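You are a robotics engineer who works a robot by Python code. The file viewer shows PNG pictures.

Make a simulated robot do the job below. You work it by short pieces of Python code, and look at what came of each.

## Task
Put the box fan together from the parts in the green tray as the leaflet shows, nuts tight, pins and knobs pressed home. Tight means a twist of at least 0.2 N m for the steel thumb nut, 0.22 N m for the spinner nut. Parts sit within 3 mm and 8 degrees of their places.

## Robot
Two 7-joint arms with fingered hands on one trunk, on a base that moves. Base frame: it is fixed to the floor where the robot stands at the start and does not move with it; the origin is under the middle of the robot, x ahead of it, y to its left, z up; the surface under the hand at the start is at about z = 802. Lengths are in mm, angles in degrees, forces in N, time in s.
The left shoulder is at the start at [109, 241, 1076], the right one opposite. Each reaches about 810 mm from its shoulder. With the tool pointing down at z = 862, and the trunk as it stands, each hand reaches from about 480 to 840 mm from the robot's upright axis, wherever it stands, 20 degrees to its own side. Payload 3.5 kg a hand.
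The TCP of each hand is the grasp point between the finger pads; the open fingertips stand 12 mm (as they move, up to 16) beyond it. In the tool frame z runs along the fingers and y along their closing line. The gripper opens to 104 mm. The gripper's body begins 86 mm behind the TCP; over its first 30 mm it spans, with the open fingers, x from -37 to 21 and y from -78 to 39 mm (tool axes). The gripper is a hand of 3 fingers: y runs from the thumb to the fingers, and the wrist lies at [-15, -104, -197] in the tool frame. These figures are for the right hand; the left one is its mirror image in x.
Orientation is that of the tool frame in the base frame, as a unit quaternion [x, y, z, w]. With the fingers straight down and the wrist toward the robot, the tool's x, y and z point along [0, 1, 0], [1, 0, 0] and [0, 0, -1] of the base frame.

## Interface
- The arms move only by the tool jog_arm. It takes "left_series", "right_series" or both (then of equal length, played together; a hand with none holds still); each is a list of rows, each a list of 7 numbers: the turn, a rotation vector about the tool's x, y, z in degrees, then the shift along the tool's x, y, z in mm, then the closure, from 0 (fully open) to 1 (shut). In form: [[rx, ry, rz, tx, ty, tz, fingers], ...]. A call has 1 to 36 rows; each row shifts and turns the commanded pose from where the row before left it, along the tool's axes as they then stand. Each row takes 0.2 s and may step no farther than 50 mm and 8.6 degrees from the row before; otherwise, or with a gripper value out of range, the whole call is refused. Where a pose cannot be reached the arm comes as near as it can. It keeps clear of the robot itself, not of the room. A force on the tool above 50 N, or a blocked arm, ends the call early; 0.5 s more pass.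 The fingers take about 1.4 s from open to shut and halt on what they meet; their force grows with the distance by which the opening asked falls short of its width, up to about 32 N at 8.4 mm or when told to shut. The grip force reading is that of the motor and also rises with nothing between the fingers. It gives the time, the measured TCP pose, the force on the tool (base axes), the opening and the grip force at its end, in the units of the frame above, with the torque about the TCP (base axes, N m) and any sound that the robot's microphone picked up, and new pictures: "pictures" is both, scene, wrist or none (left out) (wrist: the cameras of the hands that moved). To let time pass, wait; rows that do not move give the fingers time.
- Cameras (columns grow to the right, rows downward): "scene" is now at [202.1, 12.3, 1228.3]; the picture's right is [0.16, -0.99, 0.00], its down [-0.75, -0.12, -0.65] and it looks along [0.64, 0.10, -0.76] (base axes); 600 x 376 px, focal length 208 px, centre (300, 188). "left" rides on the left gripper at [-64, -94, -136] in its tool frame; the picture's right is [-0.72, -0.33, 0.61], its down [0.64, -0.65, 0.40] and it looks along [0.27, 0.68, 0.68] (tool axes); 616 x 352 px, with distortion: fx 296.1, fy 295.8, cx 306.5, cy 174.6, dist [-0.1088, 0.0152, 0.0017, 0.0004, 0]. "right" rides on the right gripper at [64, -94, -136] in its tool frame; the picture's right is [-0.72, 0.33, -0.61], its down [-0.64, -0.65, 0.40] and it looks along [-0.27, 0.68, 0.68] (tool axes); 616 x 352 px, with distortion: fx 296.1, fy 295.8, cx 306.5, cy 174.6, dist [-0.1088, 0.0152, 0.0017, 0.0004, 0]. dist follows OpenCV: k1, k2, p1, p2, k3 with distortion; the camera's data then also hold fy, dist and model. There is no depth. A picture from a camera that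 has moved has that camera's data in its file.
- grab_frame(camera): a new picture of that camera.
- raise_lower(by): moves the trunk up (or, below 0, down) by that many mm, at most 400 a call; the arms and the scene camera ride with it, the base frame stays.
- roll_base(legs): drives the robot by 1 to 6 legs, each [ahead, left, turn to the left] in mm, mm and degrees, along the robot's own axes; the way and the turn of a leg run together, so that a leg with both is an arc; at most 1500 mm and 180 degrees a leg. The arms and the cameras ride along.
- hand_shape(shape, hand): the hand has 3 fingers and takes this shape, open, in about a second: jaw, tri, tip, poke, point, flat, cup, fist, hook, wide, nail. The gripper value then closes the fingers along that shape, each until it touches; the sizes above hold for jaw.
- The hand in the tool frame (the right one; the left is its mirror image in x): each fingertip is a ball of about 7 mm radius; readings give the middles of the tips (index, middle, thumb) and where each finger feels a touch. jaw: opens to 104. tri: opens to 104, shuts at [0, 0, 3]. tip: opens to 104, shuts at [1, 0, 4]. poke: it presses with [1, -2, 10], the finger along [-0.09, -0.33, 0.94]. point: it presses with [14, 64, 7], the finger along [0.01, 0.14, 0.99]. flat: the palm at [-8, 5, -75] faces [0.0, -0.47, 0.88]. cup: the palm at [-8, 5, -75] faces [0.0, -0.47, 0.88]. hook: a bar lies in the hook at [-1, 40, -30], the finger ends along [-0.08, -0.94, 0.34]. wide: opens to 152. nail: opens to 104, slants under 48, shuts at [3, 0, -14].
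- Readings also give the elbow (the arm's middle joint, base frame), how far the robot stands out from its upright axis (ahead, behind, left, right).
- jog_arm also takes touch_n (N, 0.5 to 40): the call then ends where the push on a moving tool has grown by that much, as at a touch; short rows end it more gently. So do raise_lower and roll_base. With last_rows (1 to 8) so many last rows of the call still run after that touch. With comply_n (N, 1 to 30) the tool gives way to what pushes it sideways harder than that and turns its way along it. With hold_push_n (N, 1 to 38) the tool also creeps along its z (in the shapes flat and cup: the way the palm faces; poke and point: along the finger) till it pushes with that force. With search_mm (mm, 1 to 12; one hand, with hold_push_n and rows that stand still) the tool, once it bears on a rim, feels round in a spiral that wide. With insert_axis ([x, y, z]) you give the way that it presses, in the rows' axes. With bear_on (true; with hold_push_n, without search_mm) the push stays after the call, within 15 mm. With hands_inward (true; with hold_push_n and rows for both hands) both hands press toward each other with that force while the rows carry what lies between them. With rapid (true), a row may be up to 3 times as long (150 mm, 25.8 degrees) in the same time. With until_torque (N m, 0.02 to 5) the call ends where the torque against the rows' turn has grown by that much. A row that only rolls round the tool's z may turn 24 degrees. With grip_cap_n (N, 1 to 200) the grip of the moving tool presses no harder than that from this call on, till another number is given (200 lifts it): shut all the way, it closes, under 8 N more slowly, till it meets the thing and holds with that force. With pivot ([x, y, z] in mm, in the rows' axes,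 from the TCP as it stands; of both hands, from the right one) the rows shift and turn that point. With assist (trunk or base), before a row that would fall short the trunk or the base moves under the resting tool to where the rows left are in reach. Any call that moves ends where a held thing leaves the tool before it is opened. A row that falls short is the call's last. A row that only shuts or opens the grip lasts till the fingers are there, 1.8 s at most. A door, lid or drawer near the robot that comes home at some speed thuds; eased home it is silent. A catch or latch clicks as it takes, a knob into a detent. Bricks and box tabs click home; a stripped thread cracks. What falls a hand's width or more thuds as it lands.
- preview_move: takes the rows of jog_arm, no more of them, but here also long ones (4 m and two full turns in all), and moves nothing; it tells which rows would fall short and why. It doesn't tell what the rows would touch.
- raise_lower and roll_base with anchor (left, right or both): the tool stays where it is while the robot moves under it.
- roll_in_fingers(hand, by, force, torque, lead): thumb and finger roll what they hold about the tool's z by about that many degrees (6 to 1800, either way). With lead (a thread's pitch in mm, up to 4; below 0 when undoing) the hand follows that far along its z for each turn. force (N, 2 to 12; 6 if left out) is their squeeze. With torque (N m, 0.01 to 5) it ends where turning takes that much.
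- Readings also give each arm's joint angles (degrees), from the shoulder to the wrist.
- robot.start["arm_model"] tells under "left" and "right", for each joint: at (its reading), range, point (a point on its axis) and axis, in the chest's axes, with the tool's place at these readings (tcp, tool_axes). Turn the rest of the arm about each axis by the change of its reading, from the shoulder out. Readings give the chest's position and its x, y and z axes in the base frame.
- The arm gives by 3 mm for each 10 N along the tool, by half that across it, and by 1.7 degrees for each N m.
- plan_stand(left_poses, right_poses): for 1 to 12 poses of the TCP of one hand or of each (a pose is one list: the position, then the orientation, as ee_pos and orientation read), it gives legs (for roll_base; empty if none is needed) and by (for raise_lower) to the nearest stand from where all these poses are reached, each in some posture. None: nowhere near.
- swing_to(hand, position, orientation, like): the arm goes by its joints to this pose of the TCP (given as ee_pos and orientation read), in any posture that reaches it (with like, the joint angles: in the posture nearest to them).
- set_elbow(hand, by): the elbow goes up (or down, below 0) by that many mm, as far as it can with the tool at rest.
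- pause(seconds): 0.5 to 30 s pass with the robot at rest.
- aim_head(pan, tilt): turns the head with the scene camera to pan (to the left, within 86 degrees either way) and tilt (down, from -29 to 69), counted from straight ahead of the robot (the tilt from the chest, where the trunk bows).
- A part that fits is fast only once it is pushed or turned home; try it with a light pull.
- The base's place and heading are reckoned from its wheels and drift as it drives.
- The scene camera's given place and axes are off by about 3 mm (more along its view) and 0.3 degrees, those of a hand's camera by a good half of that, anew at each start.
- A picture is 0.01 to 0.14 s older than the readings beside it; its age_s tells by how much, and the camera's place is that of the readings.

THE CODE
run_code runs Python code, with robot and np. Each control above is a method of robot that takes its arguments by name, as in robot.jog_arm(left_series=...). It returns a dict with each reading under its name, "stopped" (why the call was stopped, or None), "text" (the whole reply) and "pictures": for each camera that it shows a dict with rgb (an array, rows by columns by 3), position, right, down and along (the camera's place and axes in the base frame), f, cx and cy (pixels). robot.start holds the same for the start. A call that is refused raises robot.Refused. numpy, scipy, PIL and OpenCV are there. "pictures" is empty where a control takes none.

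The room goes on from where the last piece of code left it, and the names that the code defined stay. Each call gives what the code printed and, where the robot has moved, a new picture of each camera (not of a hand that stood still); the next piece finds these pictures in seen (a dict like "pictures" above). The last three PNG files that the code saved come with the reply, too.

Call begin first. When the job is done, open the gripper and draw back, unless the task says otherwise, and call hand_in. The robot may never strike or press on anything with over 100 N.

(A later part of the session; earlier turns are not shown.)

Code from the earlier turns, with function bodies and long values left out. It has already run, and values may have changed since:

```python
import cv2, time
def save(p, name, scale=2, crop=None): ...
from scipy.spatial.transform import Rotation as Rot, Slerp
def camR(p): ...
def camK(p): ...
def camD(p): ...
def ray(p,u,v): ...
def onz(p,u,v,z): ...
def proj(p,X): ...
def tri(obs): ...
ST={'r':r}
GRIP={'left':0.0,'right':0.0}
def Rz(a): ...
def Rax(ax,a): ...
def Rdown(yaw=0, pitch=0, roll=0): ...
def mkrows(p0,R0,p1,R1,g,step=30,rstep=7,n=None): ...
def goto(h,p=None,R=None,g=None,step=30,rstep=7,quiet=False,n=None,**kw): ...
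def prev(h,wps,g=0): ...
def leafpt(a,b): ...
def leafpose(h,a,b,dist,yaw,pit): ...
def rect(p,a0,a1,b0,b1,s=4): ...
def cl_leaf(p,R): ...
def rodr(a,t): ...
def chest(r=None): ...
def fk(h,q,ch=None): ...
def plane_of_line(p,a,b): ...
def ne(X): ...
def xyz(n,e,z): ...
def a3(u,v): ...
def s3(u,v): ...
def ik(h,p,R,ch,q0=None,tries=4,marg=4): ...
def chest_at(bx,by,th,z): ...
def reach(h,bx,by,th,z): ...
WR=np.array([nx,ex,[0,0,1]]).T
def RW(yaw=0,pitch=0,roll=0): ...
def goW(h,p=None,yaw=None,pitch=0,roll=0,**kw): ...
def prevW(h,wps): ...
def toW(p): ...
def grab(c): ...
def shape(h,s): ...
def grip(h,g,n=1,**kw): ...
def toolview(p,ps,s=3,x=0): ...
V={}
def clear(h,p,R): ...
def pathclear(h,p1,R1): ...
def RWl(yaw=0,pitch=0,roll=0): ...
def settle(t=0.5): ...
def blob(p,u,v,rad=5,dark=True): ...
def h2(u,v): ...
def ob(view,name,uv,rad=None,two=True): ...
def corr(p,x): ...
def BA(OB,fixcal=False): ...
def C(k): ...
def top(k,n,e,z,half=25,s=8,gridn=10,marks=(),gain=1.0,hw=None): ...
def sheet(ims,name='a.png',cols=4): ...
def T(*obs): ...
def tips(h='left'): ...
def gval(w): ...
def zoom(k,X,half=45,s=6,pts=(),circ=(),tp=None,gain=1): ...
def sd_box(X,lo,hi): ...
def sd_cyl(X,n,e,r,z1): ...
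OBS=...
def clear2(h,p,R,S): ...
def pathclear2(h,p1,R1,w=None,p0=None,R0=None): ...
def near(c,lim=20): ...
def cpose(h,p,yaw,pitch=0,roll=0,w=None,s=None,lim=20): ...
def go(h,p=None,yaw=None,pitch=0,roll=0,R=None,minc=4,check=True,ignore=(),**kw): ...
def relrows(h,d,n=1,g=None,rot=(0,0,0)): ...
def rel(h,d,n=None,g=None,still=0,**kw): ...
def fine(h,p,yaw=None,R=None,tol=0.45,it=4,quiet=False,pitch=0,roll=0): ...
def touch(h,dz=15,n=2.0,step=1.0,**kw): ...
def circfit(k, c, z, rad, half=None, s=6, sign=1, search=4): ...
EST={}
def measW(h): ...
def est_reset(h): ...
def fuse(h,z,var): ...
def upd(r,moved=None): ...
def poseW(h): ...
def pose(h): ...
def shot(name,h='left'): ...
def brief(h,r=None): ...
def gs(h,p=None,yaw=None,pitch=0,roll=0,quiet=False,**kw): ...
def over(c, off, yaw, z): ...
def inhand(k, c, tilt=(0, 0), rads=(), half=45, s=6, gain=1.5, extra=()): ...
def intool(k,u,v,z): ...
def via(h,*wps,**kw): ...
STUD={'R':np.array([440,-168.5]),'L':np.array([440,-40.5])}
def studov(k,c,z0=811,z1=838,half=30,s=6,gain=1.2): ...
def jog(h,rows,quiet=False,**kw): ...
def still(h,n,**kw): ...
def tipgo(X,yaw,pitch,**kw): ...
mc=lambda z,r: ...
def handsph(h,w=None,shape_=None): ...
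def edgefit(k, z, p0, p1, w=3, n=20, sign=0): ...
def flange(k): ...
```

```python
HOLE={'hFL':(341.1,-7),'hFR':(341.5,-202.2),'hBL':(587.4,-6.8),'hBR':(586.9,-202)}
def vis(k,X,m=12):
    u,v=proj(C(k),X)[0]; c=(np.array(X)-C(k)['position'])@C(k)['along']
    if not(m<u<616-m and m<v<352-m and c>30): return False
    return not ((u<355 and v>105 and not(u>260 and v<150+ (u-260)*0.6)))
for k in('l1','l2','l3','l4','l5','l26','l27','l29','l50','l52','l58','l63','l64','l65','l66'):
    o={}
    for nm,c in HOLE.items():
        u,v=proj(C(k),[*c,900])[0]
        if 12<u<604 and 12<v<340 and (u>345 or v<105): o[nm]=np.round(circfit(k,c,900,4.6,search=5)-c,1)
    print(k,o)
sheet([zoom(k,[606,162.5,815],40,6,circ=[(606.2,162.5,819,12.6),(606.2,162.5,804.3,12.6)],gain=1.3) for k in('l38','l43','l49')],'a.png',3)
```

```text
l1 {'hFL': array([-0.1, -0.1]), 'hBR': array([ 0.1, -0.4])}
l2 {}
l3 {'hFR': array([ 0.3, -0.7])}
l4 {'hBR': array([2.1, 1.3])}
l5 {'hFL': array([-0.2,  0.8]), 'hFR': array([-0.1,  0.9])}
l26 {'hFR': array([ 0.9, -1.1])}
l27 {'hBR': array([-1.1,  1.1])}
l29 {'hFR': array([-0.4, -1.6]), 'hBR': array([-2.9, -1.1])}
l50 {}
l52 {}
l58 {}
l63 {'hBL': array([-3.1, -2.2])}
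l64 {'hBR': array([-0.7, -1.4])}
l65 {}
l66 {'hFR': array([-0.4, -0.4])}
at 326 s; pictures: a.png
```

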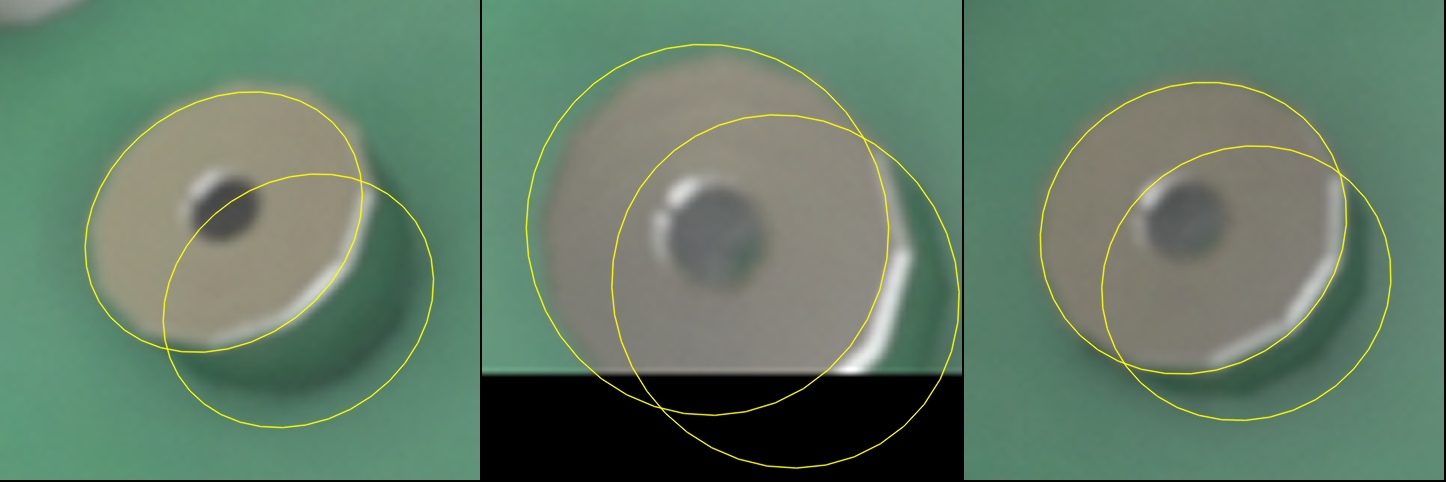

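```python
def circfit2(k,c,z,rad,feat,s=5,search=5,band=1.2):
    half=rad+search+3; E,N=np.meshgrid(c[1]+half-np.arange(int(2*half*s))/s,c[0]+half-np.arange(int(2*half*s))/s)
    g=feat(top(V[k],c[0],c[1],z,half,s,0).astype(np.float32)); m=int((rad+band)*s)+1
    yy,xx=np.mgrid[-m:m+1,-m:m+1]; d=np.hypot(xx,yy)/s; a=(d<=rad)&(d>rad-band); b=(d>rad)&(d<rad+band)
    f=cv2.filter2D(g,-1,(a/a.sum()-b/b.sum()).astype(np.float32)); f[np.hypot(N-c[0],E-c[1])>search]=-1e9; i=np.unravel_index(f.argmax(),f.shape); return np.array([N[i],E[i]]),f.max()
RmG=lambda im:im[...,0]-im[...,1]
GRAY=lambda im:im.mean(2)
def fit3(ks,c,z,rad,feat,search=5):
    obs=[]
    for k in ks:
        cc,sc=circfit2(k,c,z,rad,feat,search=search); obs.append((C(k),*proj(C(k),[*cc,z])[0]))
    X,e=tri(obs); return X,e
print('nut1',fit3(['l6','l7','l8','l32','l38','l40','l45','l49','l53','l57'],(606,162.5),817,12.5,RmG))
print('nut2',fit3(['l4','l6','l7','l8'],(645,344),817,12.5,RmG))
print('knob1',fit3(['l7','l8','l32','l33','l38','l45','l49','l53','l57'],(657.5,138),823,14.3,GRAY))
print('knob2',fit3(['l7','l8','l53','l57'],(648,267),823,14.3,GRAY,8))
print('spin',fit3(['l4','l7','l8','l53'],(584,272),823,20,GRAY,8))
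```

```text
nut1 (array([607.15, 161.81, 817.86]), [0.7, 0.8, 0.5, 0.8, 0.6, 1.0, 0.4, 0.0, 0.3, 1.1])
nut2 (array([644.52, 343.78, 820.11]), [0.4, 0.7, 0.7, 0.3])
knob1 (array([659.  , 136.52, 820.72]), [0.9, 0.6, 0.4, 1.6, 0.5, 0.2, 0.4, 0.3, 1.1])
knob2 (array([646.06, 264.83, 819.71]), [0.4, 0.9, 0.3, 0.6])
spin (array([582.91, 270.09, 823.35]), [0.3, 0.2, 0.4, 0.5])
at 326 s; pictures: none, as the robot has not moved
```

```python
OBS['knob1']=('c',659,136.5,15,822); OBS['knob2']=('c',646,265,15,822); OBS['spin']=('c',583,270,21,825)
c=np.array([607.1,161.9]); del OBS['nut1']
for y in(10,20,30): print(y,cpose('left',over(c,(-2.3,-0.3),y,797),y,w=38))
via('left',([470,60,945],-30),([500,170,930],10),([530,170,880],20),([600,165,850],20))
grip('left',0.64,quiet=True)
gs('left',over(c,(-2.3,-0.3),20,825),20); shot('l67'); print(circfit2('l67',c,818,12.5,RmG))
sheet([top('l67',*c,818,25,8,gain=1.3,marks=[(*c,12.5)])],'a.png',3)
```

```text
10 {'knob1': 10.6}
20 {'knob1': 18.7, 'rimR': 19.7}
30 {'rimR': 11.6}
L [599.6 165.1 850.5] yaw 20.1 z [0.01 0.  ] Fm [-0.2 -0.   0.4] T [-0.01 -0.02 -0.01] w 39.6 gf 0.1
L [606.8 164.2 825.5] yaw 20.0 z [-0.01 -0.  ] Fm [ 0.1 -0.2 -0.3] T [0.   0.   0.01] w 37.8 gf 0.1
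(array([608.2, 162. ]), np.float32(7.7520227))
at 333 s; pictures: scene, left, a.png
```

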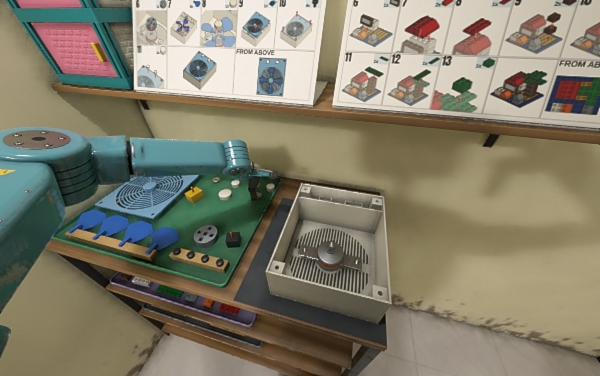

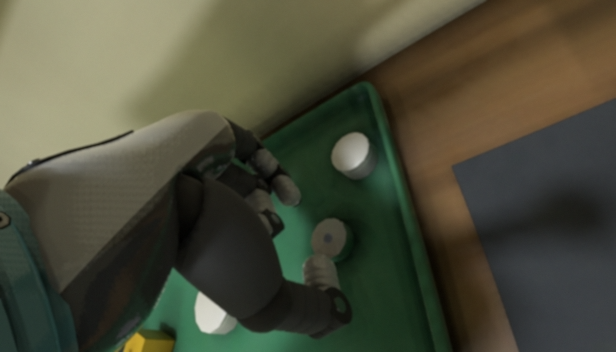

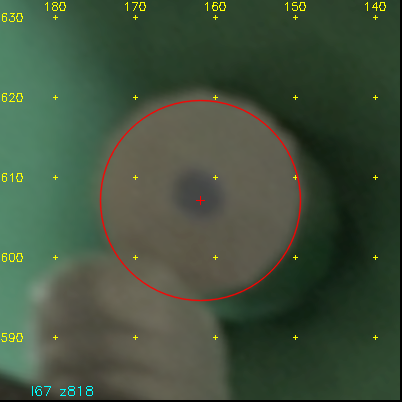

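```python
c=np.array([607.9,162.1])
gs('left',over(c,(-2.2,-0.3),20,803),20)
r=still('left',7,hold_push_n=3); shot('l68')
r=jog('left',[[0,0,0,0,0,0,1.0]]*4,hold_push_n=3,grip_cap_n=5); shot('l69')
rel('left',[0,0,24],n=3,still=3); shot('l70'); print(ST['r']['left_fingertips'])
NG=[(12.5,0),(3.2,0),(12.5,13)]
sheet([inhand(k,(-2.3,-0.5,-20.5),(0,0),NG,45,6) for k in('l68','l69','l70')],'a.png')
```

```text
L [606.6 164.5 803.2] yaw 20.1 z [0. 0.] Fm [-0.3  0.1 -0.3] T [-0.02 -0.   -0.03] w 38.0 gf 0.1
L [606.8 164.4 796.7] yaw 20.0 z [0.01 0.  ] Fm [ 0.1 -0.1  0.7] T [ 0.01 -0.08  0.02] w 37.5 gf 0.1
    left_touch: [[-4.2, 20.7, -7.0], -, -]
L [607.  164.7 796. ] yaw 20.0 z [ 0. -0.] Fm [ 0.4 -0.1  3.1] T [ 0.01 -0.03  0.02] w 22.0 gf 5.2
    left_touch: [[-3.8, 13.4, -11.4], -, [-1.6, -14.1, -14.6]]
L [606.9 164.7 820. ] yaw 20.1 z [0. 0.] Fm [-0.4 -0.3 -0.4] T [ 0.   -0.01  0.01] w 18.3 gf 5.3
    left_touch: [[-2.9, 10.6, -14.4], -, [-1.9, -11.8, -14.4]]
[[-3.3, 17.0, -13.6], [8.6, -3.4, -57.4], [-1.4, -18.1, -14.4]]
at 339 s; pictures: scene, left, a.png
```

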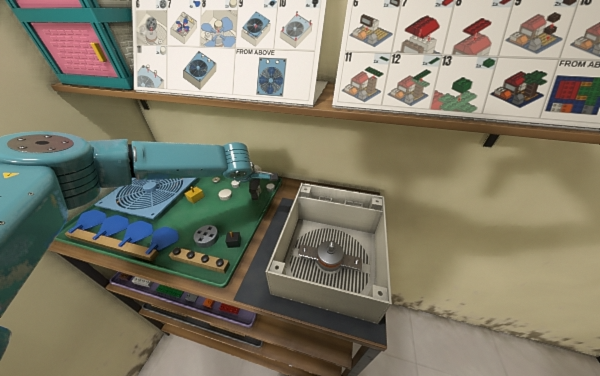

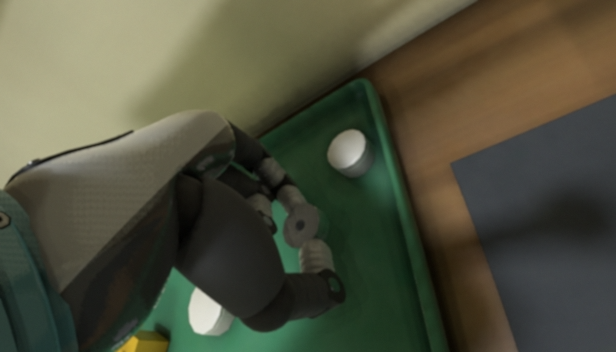

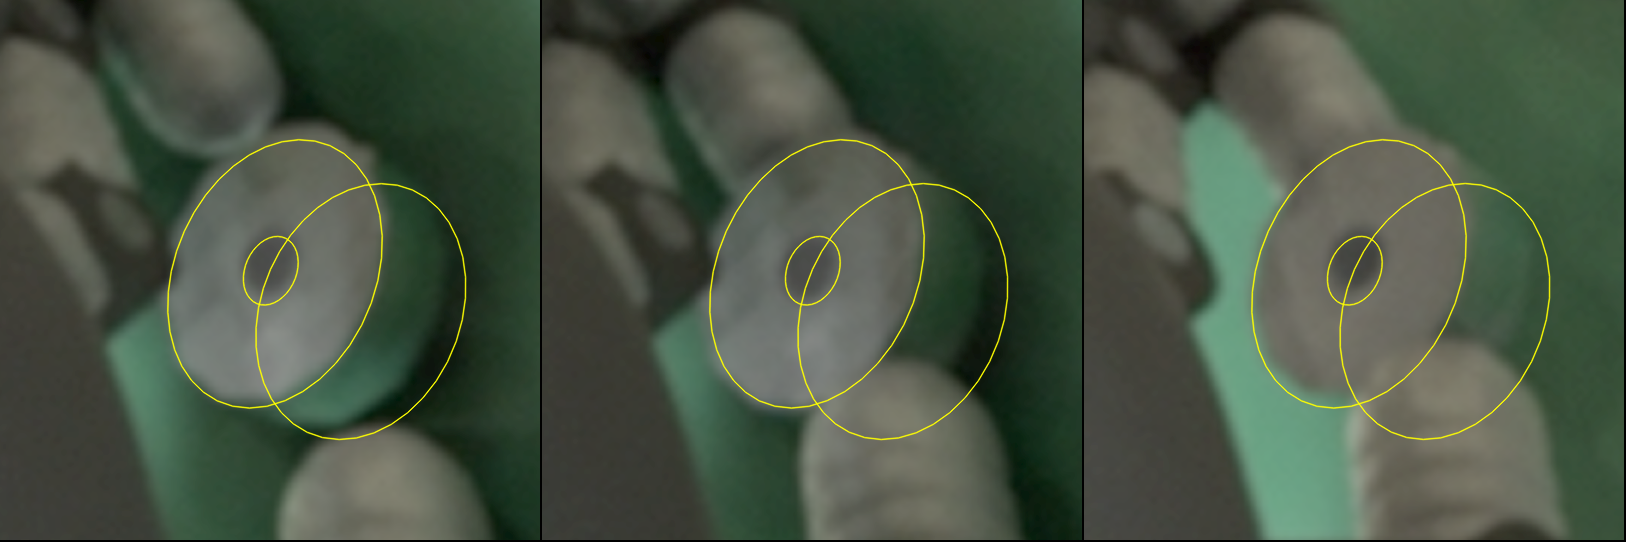

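```python
STUD['R']=np.array([439.4,-169.3]); STUD['L']=np.array([439.5,-40.9])
for y in(20,10,0,-10,-20,-30,-40): print(y,cpose('left',over(STUD['R'],(-2.6,-1.2),y,815),y,w=30))
via('left',([600,165,855],20),([520,165,880],15),([480,150,940],10),([441,-100,940],0),([441,-166,930],-10))
gs('left',over(STUD['R'],(-2.6,-1.2),-10,858),-10); shot('l71')
gs('left',over(STUD['R'],(-2.6,-1.2),-10,843),-10); shot('l72')
sheet([zoom(k,[*STUD['R'],835],40,6,circ=[(*STUD['R'],825.5,3.7),(*STUD['R'],838,3)],gain=1.8) for k in('l71','l72')]+[inhand('l72',(-3,-1.3,-22),(0,0),[(12.5,0),(3.2,0),(12.5,10)],40,6)],'a.png')
```

```text
20 {'motor': 6.8, 'hR': 16.2}
10 {'motor': 10.7, 'hR': 17.8}
0 {'motor': 12.8, 'hR': 19.3}
-10 {'motor': 13.9}
-20 {'motor': 15.3, 'hR': 19.0}
-30 {'hR': 11.0, 'motor': 13.7}
-40 {'hR': 3.8, 'motor': 6.3}
L [ 441.  -165.9  931.1] yaw -10.3 z [ 0. -0.] Fm [-0.1  0.2 -0.7] T [-0.02  0.03 -0.02] w 18.1 gf 5.4
    left_touch: [[-2.6, 11.2, -14.1], -, [-2.2, -12.4, -15.6]]
L [ 441.3 -167.2  856.7] yaw -9.7 z [-0.01  0.  ] Fm [-0.1 -0.2  0. ] T [ 0.01  0.02 -0.05] w 18.0 gf 5.3
    left_touch: [[-3.1, 11.0, -14.4], -, [-2.6, -12.3, -14.4]]
L [ 441.2 -166.7  843.6] yaw -9.7 z [0. 0.] Fm [ 0.1 -0.4 -0.2] T [-0.02  0.02 -0.03] w 18.0 gf 4.9
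    left_touch: [[-2.7, 11.8, -14.2], -, [-2.2, -12.0, -14.9]]
at 348 s; pictures: scene, left, a.png
```

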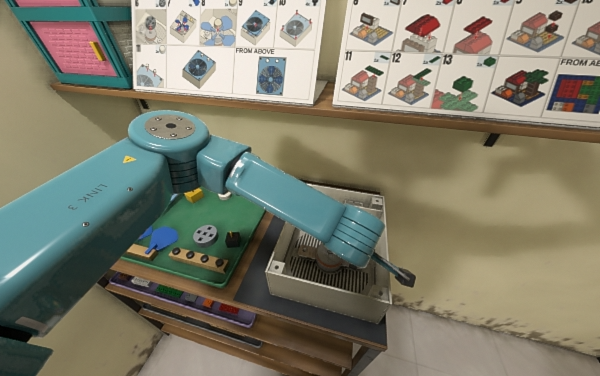

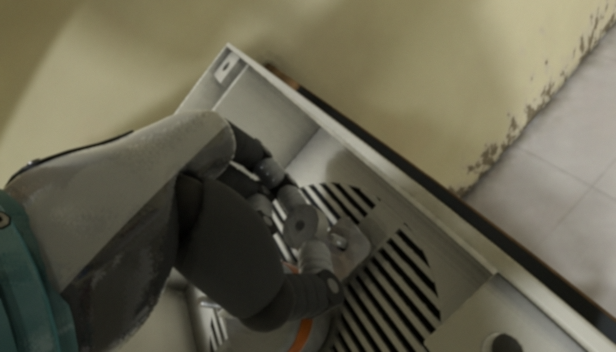

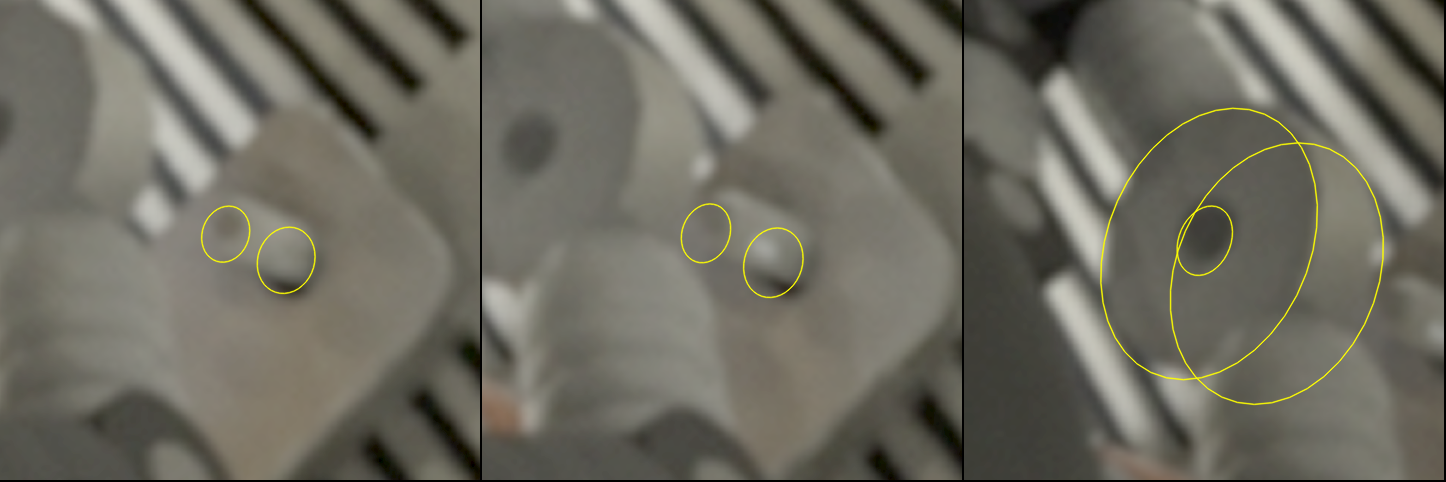

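```python
STUD['R']=np.array([439.9,-169.7])
gs('left',over(STUD['R'],(-2.8,-1.2),-10,834),-10)
r=touch('left',12,1.5,0.4); settle(); brief('left'); shot('l73')
sheet([zoom('l73',[*STUD['R'],838],40,6,circ=[(*STUD['R'],825.5,3.7),(*STUD['R'],838,3),(*STUD['R'],849,3)],gain=1.8),inhand('l73',(-3,-1.3,-22),(0,0),[(12.5,0),(3.2,0),(12.5,10)],40,6)],'a.png')
```

```text
L [ 441.5 -167.2  834.1] yaw -10.4 z [-0. -0.] Fm [-0.2  0.2 -0.3] T [ 0.02 -0.04 -0.01] w 18.0 gf 5.6
    left_touch: [[-3.2, 10.4, -13.3], -, [-2.1, -11.3, -15.0]]
L [ 441.3 -167.3  822.4] yaw -10.4 z [-0. -0.] F [ 0.8 -0.2 -0.4] T [-0.03  0.05  0.04] w 17.9 gf 5.0
    left_touch: [[-3.2, 11.1, -14.6], -, [-1.7, -12.8, -14.2]]
L [ 441.3 -167.3  822.4] yaw -10.4 z [-0. -0.] Fm [-0.3  0.3 -0.6] T [-0.01 -0.01 -0.05] w 17.9 gf 5.1
    left_touch: [[-2.3, 10.8, -13.9], -, [-1.9, -11.4, -14.3]]
at 356 s; pictures: scene, left, a.png
```

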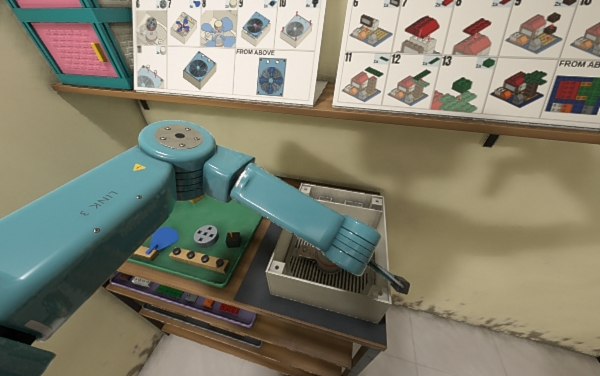

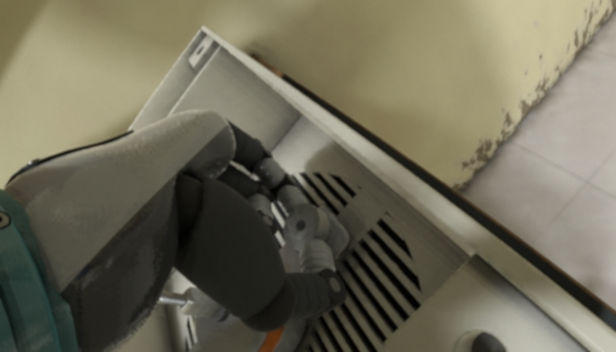

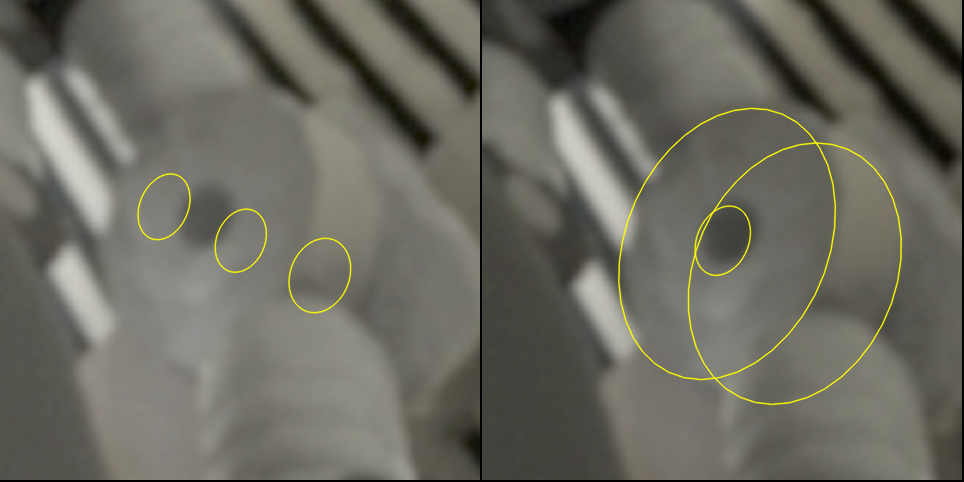

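```python
r=touch('left',10,1.5,0.4); settle(); brief('left'); shot('l74')
sheet([zoom('l74',[*STUD['R'],838],40,6,circ=[(*STUD['R'],825.5,3.7),(*STUD['R'],838,3)],gain=1.8),inhand('l74',(-3,-1.3,-22),(0,0),[(12.5,0),(3.2,0),(12.5,10)],40,6)],'a.png')
```

```text
L [ 441.2 -167.   821.1] yaw -10.4 z [-0. -0.] F [ 0.7  0.6 -1.6] T [-0.    0.01 -0.01] w 17.4 gf 5.4 STOP stopped in row 4 (left hand): the force on the tool changed by as much as w
    left_touch: [[-3.0, 11.3, -12.7], -, [-1.9, -11.8, -13.6]]
L [ 441.2 -167.   821.1] yaw -10.4 z [-0. -0.] Fm [ 0.2  0.4 -1.6] T [ 0.02  0.   -0.04] w 17.4 gf 4.9
    left_touch: [[-3.0, 11.9, -12.4], -, [-2.0, -11.9, -14.2]]
at 358 s; pictures: scene, a.png
```

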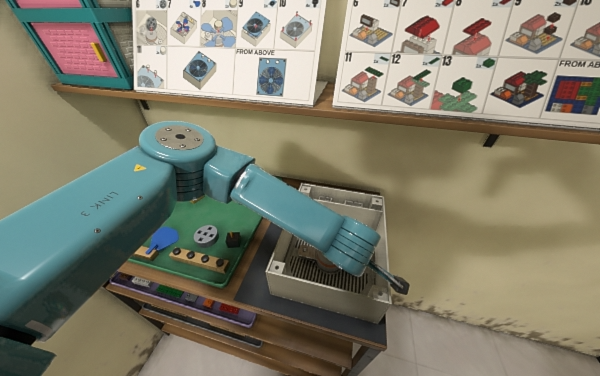

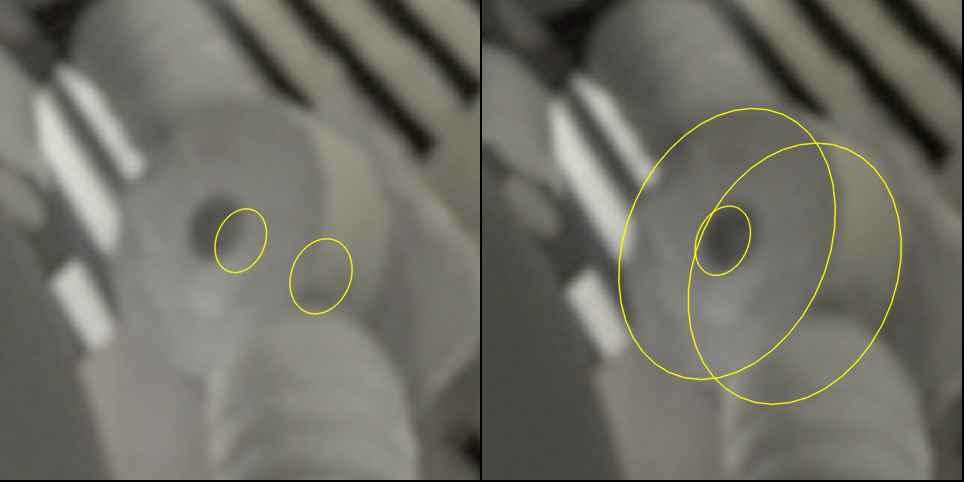

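```python
def roll(h,**kw):
    r=robot.roll_in_fingers(hand=h,**kw); ST['r']=r; m=measW(h)[0]; E=EST[h]; E['p'][2]=m[2]; E['var']+=0.2; upd(r,h); GRIP[h]=gval(r[h+'_grip_width']); brief(h); return r
t0=ST['r']['time_s']
r=roll('left',by=360,force=5,lead=1.25,torque=0.1); print(r['time_s']-t0, r['left_fingertips']); shot('l75')
sheet([zoom(k,[*STUD['R'],838],40,6,circ=[(*STUD['R'],825.5,3.7),(*STUD['R'],838,3),(*STUD['R'],843,12.5)],gain=1.8) for k in('l74','l75')],'a.png')
```

```text
L [ 441.3 -167.   818.3] yaw -10.4 z [-0. -0.] F [-0.2 -0.6  0.5] T [ 0.   -0.01  0.  ] w 25.3 gf 0.1
    fingers rolled: 358.0 | strokes: 13
26.399999999999977 [[-3.1, 20.0, -12.8], [7.8, -3.0, -49.3], [-3.9, -20.5, -14.5]]
at 384 s; pictures: scene, left, a.png
```

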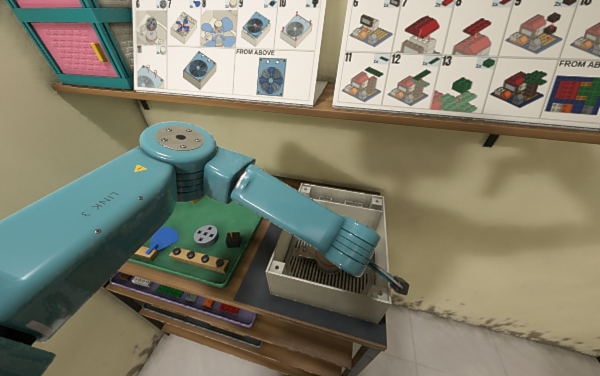

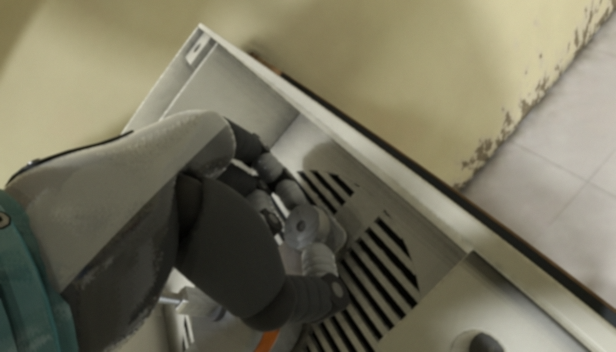

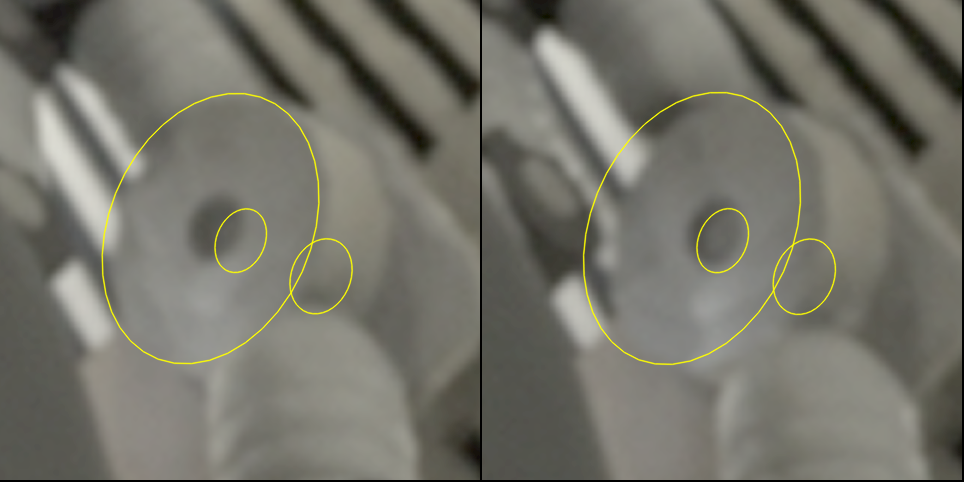

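```python
grip('left',GRIP['left'],grip_cap_n=200,quiet=True)
r=roll('left',by=800,force=7,lead=1.6,torque=0.08); print(r['stopped']); shot('l76')
sheet([zoom(k,[*STUD['R'],838],40,6,circ=[(*STUD['R'],825.5,3.7),(*STUD['R'],838,3),(*STUD['R'],836,12.5)],gain=1.8) for k in('l75','l76')],'a.png')
```

```text
L [ 441.  -167.7  816.9] yaw -10.4 z [-0. -0.] Fm [-0.   0.5  0.1] T [ 0.01  0.01 -0.01] w 26.2 gf 0.1 STOP the twist at the wrist rose to the torque asked for
    fingers rolled: 744.0 | strokes: 22 | stopped: the twist at the wrist rose to the torque asked for
the twist at the wrist rose to the torque asked for
at 430 s; pictures: scene, left, a.png
```

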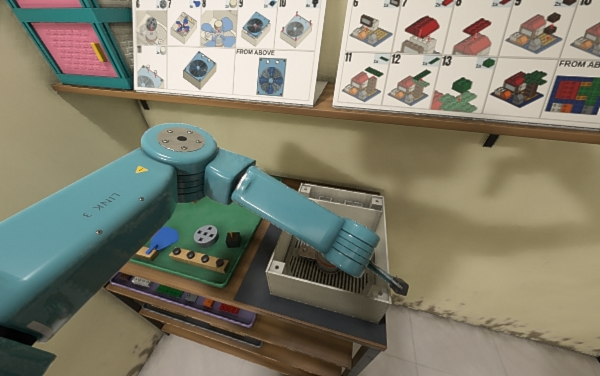

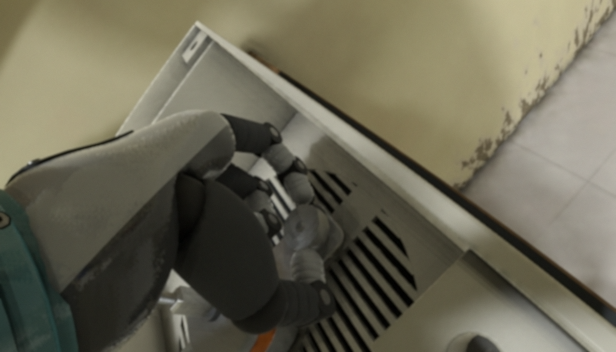

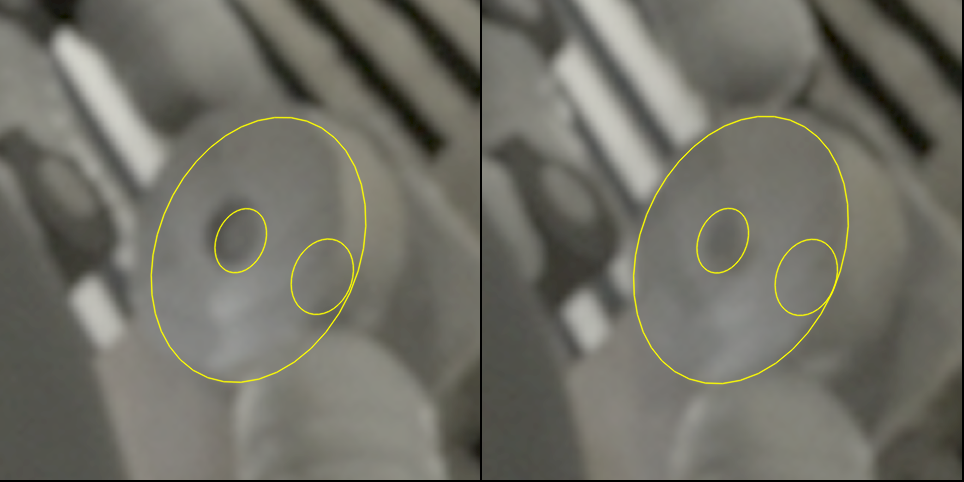

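```python
r=roll('left',by=180,force=12,lead=1.0,torque=0.26); print(r['stopped'], r['left_fingertips']); shot('l77')
sheet([zoom(k,[*STUD['R'],838],40,6,circ=[(*STUD['R'],825.5,3.7),(*STUD['R'],838,3),(*STUD['R'],836,12.5)],gain=1.8) for k in('l76','l77')],'a.png')
```

```text
L [ 440.8 -167.6  816.6] yaw -10.4 z [-0. -0.] Fm [-0.7  0.8  0.2] T [0. 0. 0.] w 27.3 gf 0.2
    fingers rolled: 178.0 | strokes: 8
None [[-3.6, 21.2, -14.0], [9.2, -2.5, -50.7], [-2.0, -22.1, -14.9]]
at 449 s; pictures: scene, a.png
```

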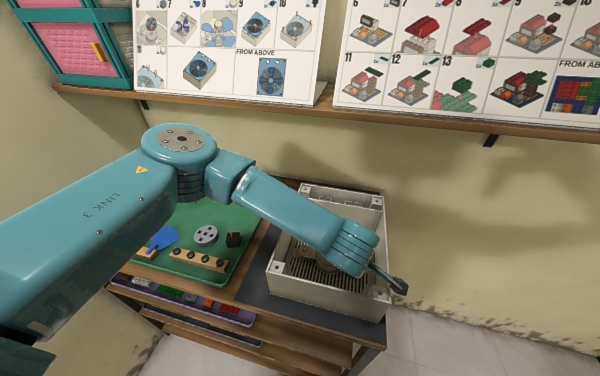

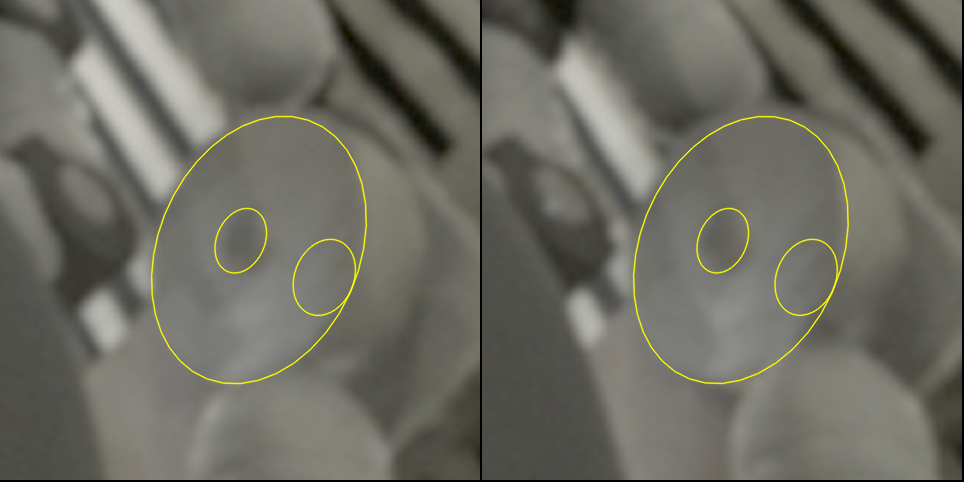

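```python
def yawof(h): R=poseW(h)[1]; return float(np.degrees(np.arctan2(R[1,1],R[0,1])))
def turnrows(h,deg,n,piv,dz=0):
    # turn about the tool's z through tool point piv; deg>0 = clockwise from above
    a=deg/n; Rs=Rot.from_euler('z',a,degrees=True).as_matrix(); p=np.array([piv[0],piv[1],0.]); t=p-Rs@p
    return [[0,0,float(a),float(t[0]),float(t[1]),dz/n,GRIP[h]] for i in range(n)]
def tz(h,n=4):
    v=[]
    for i in range(n):
        r=still(h,1,quiet=True); v.append(np.r_[WR.T@np.array(r[h+'_wrist_torque']),WR.T@np.array(r[h+'_contact_force'])])
    return np.mean(v,0)
grip('left',gval(34),quiet=True)
jog('left',turnrows('left',-22,4,(-2.5,-0.5))+[[0,0,0,0,0,0,GRIP['left']]]*2)
grip('left',1.0,grip_cap_n=22); still('left',2); print(ST['r']['left_fingertips'],tz('left')); shot('l78')
for i in range(7):
    r=jog('left',turnrows('left',5,2,(-2.5,-0.5)),quiet=True); t=tz('left'); print(round(yawof('left'),1),t,ST['r']['left_grip_width'],ST['r']['left_fingertips'][0],ST['r']['left_fingertips'][2])
    if t[2]>0.25: break
shot('l79')
sheet([zoom(k,[*STUD['R'],838],40,6,circ=[(*STUD['R'],838,3),(*STUD['R'],837,12.5)],gain=1.8) for k in('l78','l79')],'a.png')
```

```text
L [ 440.3 -167.1  816.3] yaw 11.6 z [-0.  0.] Fm [-0.1  0.4 -0.2] T [-0.01  0.03 -0.01] w 34.2 gf 0.1
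L [ 440.5 -166.9  816.6] yaw 11.6 z [-0.  0.] Fm [0.2 0.5 0.1] T [-0.07 -0.03  0.11] w 18.1 gf 22.0
    left_touch: [[-4.1, 12.6, -13.9], -, [-1.9, -12.9, -14.9]]
L [ 440.5 -166.9  816.6] yaw 11.7 z [-0.  0.] Fm [-1.6  2.2  0.2] T [ 0.01 -0.06  0.1 ] w 17.9 gf 21.9
    left_touch: [[-3.8, 12.1, -14.5], -, [-1.6, -13.3, -14.8]]
[[-4.2, 16.1, -13.9], [9.0, -4.0, -58.3], [-2.7, -16.8, -15.0]] [-0.02 -0.03  0.11 -0.63  2.15  0.5 ]
7.2 [-0.03 -0.03  0.19 -1.31  3.32  0.62] 17.5 [-3.2, 16.4, -13.9] [-3.6, -17.6, -15.6]
2.0 [-0.1  -0.04  0.08 -1.41  7.09  0.55] 16.1 [-2.8, 13.8, -14.6] [-0.3, -15.6, -15.2]
-2.8 [-0.13 -0.02  0.11  0.24  8.74  0.62] 15.9 [-4.4, 14.9, -14.1] [-1.3, -15.8, -15.5]
-7.8 [-0.09  0.    0.14  1.36  7.01  0.28] 15.5 [-4.9, 14.2, -14.4] [-2.7, -16.2, -14.3]
-12.7 [-0.11 -0.01  0.16  1.04  7.49  0.88] 15.3 [-4.9, 14.2, -14.4] [-4.8, -15.8, -15.6]
-17.7 [-0.08  0.    0.2   3.52  5.77  0.43] 15.2 [-4.9, 14.2, -14.4] [-5.9, -15.6, -15.1]
-22.8 [-0.03 -0.04  0.21  2.11  1.94  0.62] 0.1 [-4.6, 3.4, -14.9] [-2.1, -6.4, -17.0]
at 469 s; pictures: scene, left, a.png
```

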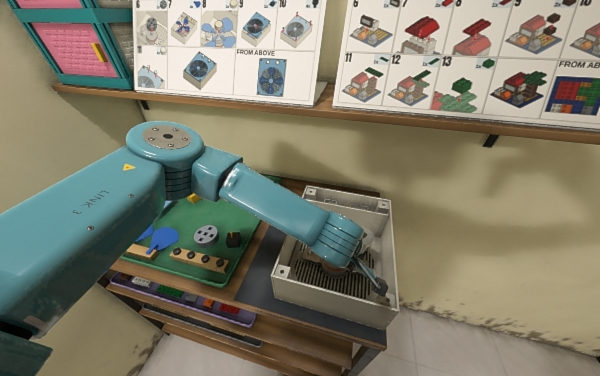

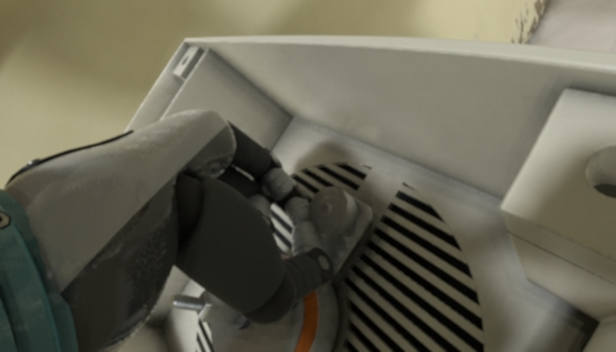

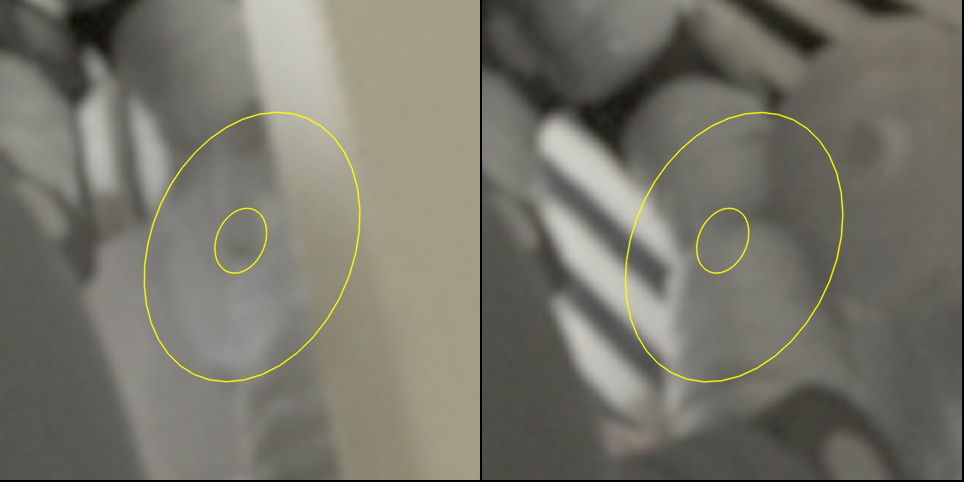

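```python
rel('left',[0,0,40],n=6,still=1,touch_n=6)
grip('left',0.62,grip_cap_n=200,quiet=True)
rel('left',[0,0,85],n=4,still=1)
gs('left',[450,0,990],-25); shot('l80')
gs('left',[500,-30,965],-5,-5); shot('l81')
gs('left',[470,-70,945],-70); shot('l82')
sheet([top(k,465,-115,900,170,2,20,hw=150) for k in('l80','l81','l82')],'a.png',3)
```

```text
L [ 442.4 -165.8  821.5] yaw -22.6 z [ 0. -0.] F [1.6 2.8 4.7] T [0.04 0.01 0.1 ] w 0.1 gf 22.3 STOP stopped in row 2 (left hand): the force on the tool changed by as much as w
    left_touch: [-, -, [6.8, -28.0, -22.7]]
L [ 442.2 -167.   905. ] yaw -23.2 z [ 0. -0.] F [-0.3 -0.2 -0.6] T [0.01 0.02 0.02] w 39.8 gf 0.0
L [450.   -0.1 990.1] yaw -25.1 z [-0.  0.] Fm [-0.1  0.1 -0.2] T [-0.01 -0.03 -0.01] w 39.9 gf 0.0
L [500.3 -31.2 965.2] yaw -5.1 z [-0.09  0.  ] Fm [-0.5 -0.2  0.3] T [-0.   -0.04  0.01] w 39.9 gf 0.0
L [471.1 -69.5 945.3] yaw -70.0 z [-0.  0.] Fm [-0.1 -0.2 -0.4] T [ 0.03 -0.01  0.02] w 39.9 gf 0.0
at 480 s; pictures: scene, left, a.png
```

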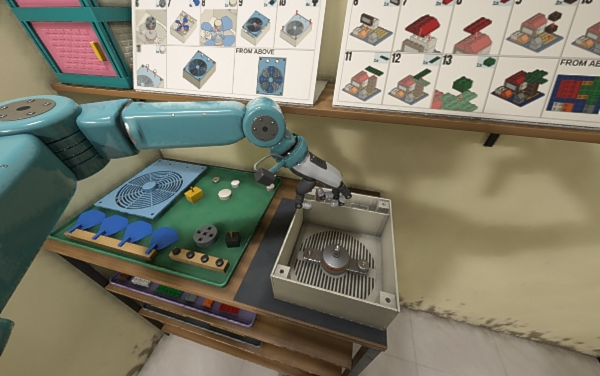

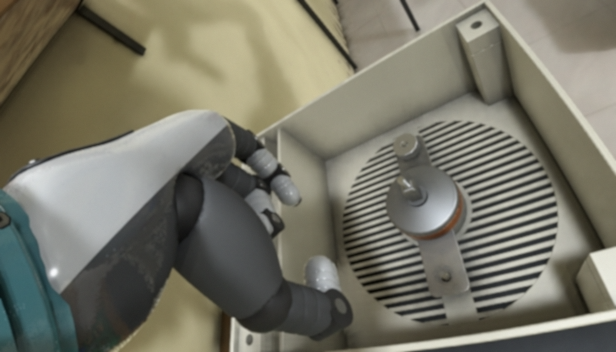

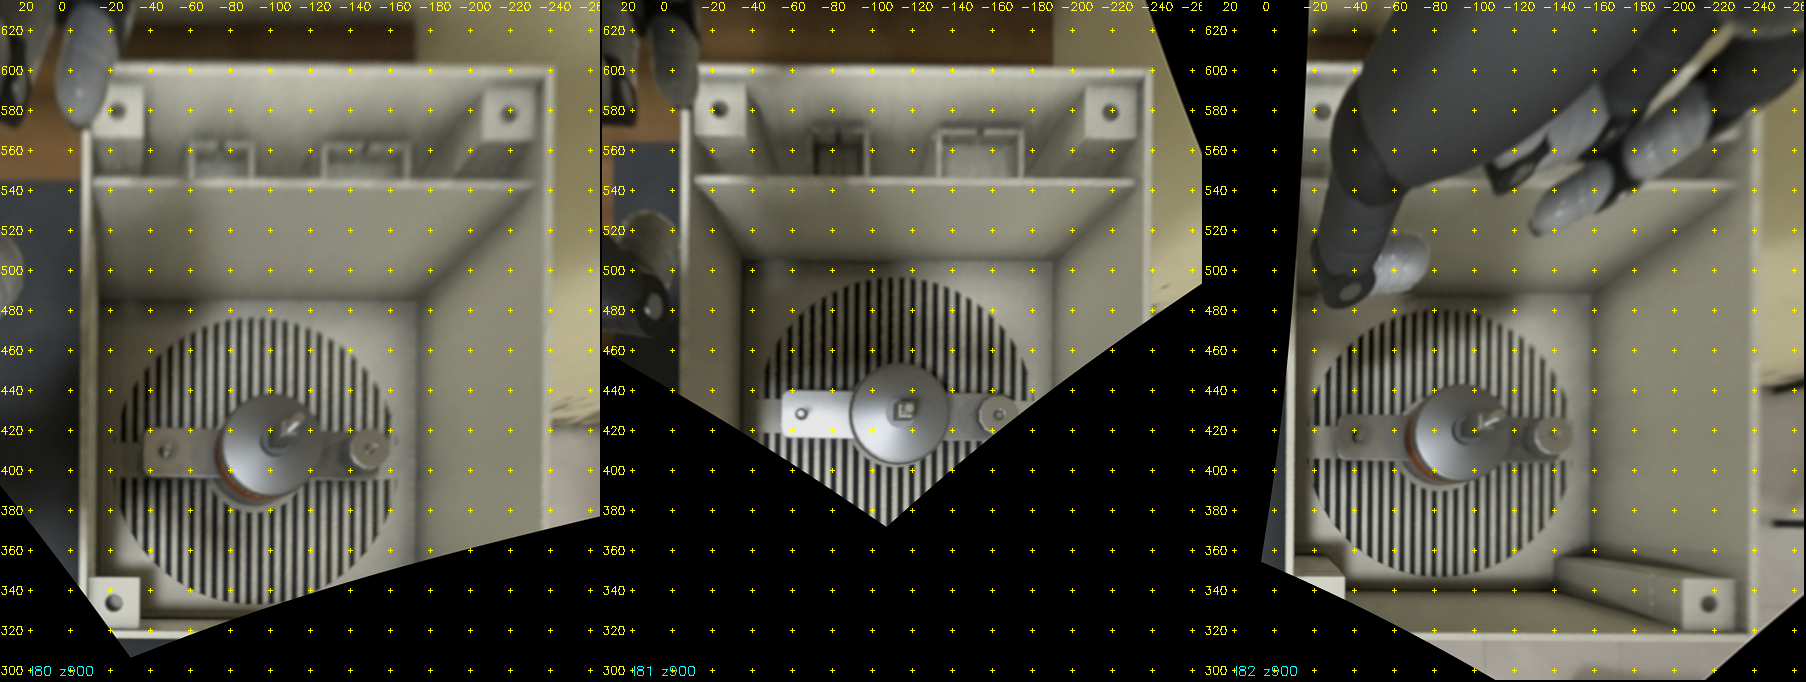

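```python
HL={'hFL':(-98.5,97.7),'hFR':(-98.5,-97.7),'hBL':(147.5,97.7),'hBR':(147.5,-97.7)}
H=dict(c=np.array([432.3,-120.5]),a=0.0)
def hp(l): a=np.radians(H['a']); return H['c']+np.array([[np.cos(a),-np.sin(a)],[np.sin(a),np.cos(a)]])@np.array(l,float)
def sethouse():
    n,e=H['c']; 
    OBS.update({'hL':('b',(n-116,e+110.5,800),(n+165,e+115,905)),'hR':('b',(n-116,e-115,800),(n+165,e-110.5,905)),'hF':('b',(n-116,e-115,800),(n-112,e+115,905)),'hB':('b',(n+160.5,e-115,800),(n+165,e+115,905)),'hP':('b',(n+111,e-115,800),(n+116,e+115,901)),
    'bossFL':('b',(n-115,e+83,800),(n-84,e+115,901)),'bossFR':('b',(n-115,e-115,800),(n-84,e-83,901)),'motor':('c',n,e,32,OBS['motor'][4]),'shaft':('c',n,e,7,890)})
def lochouse(obs,z=900,search=6):
    P=[];Qs=[]
    for k,nms in obs:
        for nm in nms: c=circfit(k,hp(HL[nm]),z,4.6,search=search); P.append(HL[nm]); Qs.append(c)
    P=np.array(P);Qs=np.array(Qs); a=P-P.mean(0); b=Qs-Qs.mean(0); th=np.arctan2((a[:,0]*b[:,1]-a[:,1]*b[:,0]).sum(),(a*b).sum()); H['a']=float(np.degrees(th)); H['c']=np.zeros(2); H['c']=Qs.mean(0)-hp(P.mean(0))
    print('H',H,'res',np.round([q-hp(p) for p,q in zip(P,Qs)],1).tolist()); sethouse()
lochouse([('l80',['hFL','hBL','hBR']),('l81',['hBL','hBR']),('l82',['hFR'])])
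shape('left','jaw'); grip('left',gval(30),quiet=True)
w=hp((8,112.7))
gs('left',[*w,935],-90+H['a'],quiet=True); gs('left',[*w,893],-90+H['a'],minc=2,touch_n=4); shot('l83')
grip('left',1.0,grip_cap_n=15); still('left',2)
```

```text
H {'c': array([ 431.9 , -120.32]), 'a': -0.41225360286790175} res [[-0.4, 0.0], [-0.4, -0.0], [-0.6, -0.0], [0.6, -0.2], [0.2, 0.1], [0.5, 0.0]]
L [440.8  -6.9 892.2] yaw -90.4 z [-0.    0.01] Fm [0.1 0.1 0.1] T [0.   0.04 0.02] w 31.0 gf 0.0
L [440.2  -6.8 891.8] yaw -90.4 z [-0.    0.01] Fm [-0.  -0.9 -0. ] T [-0.03  0.02  0.01] w 0.9 gf 15.2
    left_touch: [[-5.8, 1.5, 5.0], [11.2, 2.2, 3.3], [0.2, -2.3, 1.7]]
L [440.   -7.1 891.8] yaw -90.5 z [-0.    0.01] Fm [-1.4 -4.3  0.2] T [-0.04  0.   -0.03] w 0.1 gf 15.1
    left_touch: [[-1.0, 0.8, 3.9], [10.2, 1.8, 4.4], [0.7, -2.5, 1.4]]
at 489 s; pictures: scene, left
```

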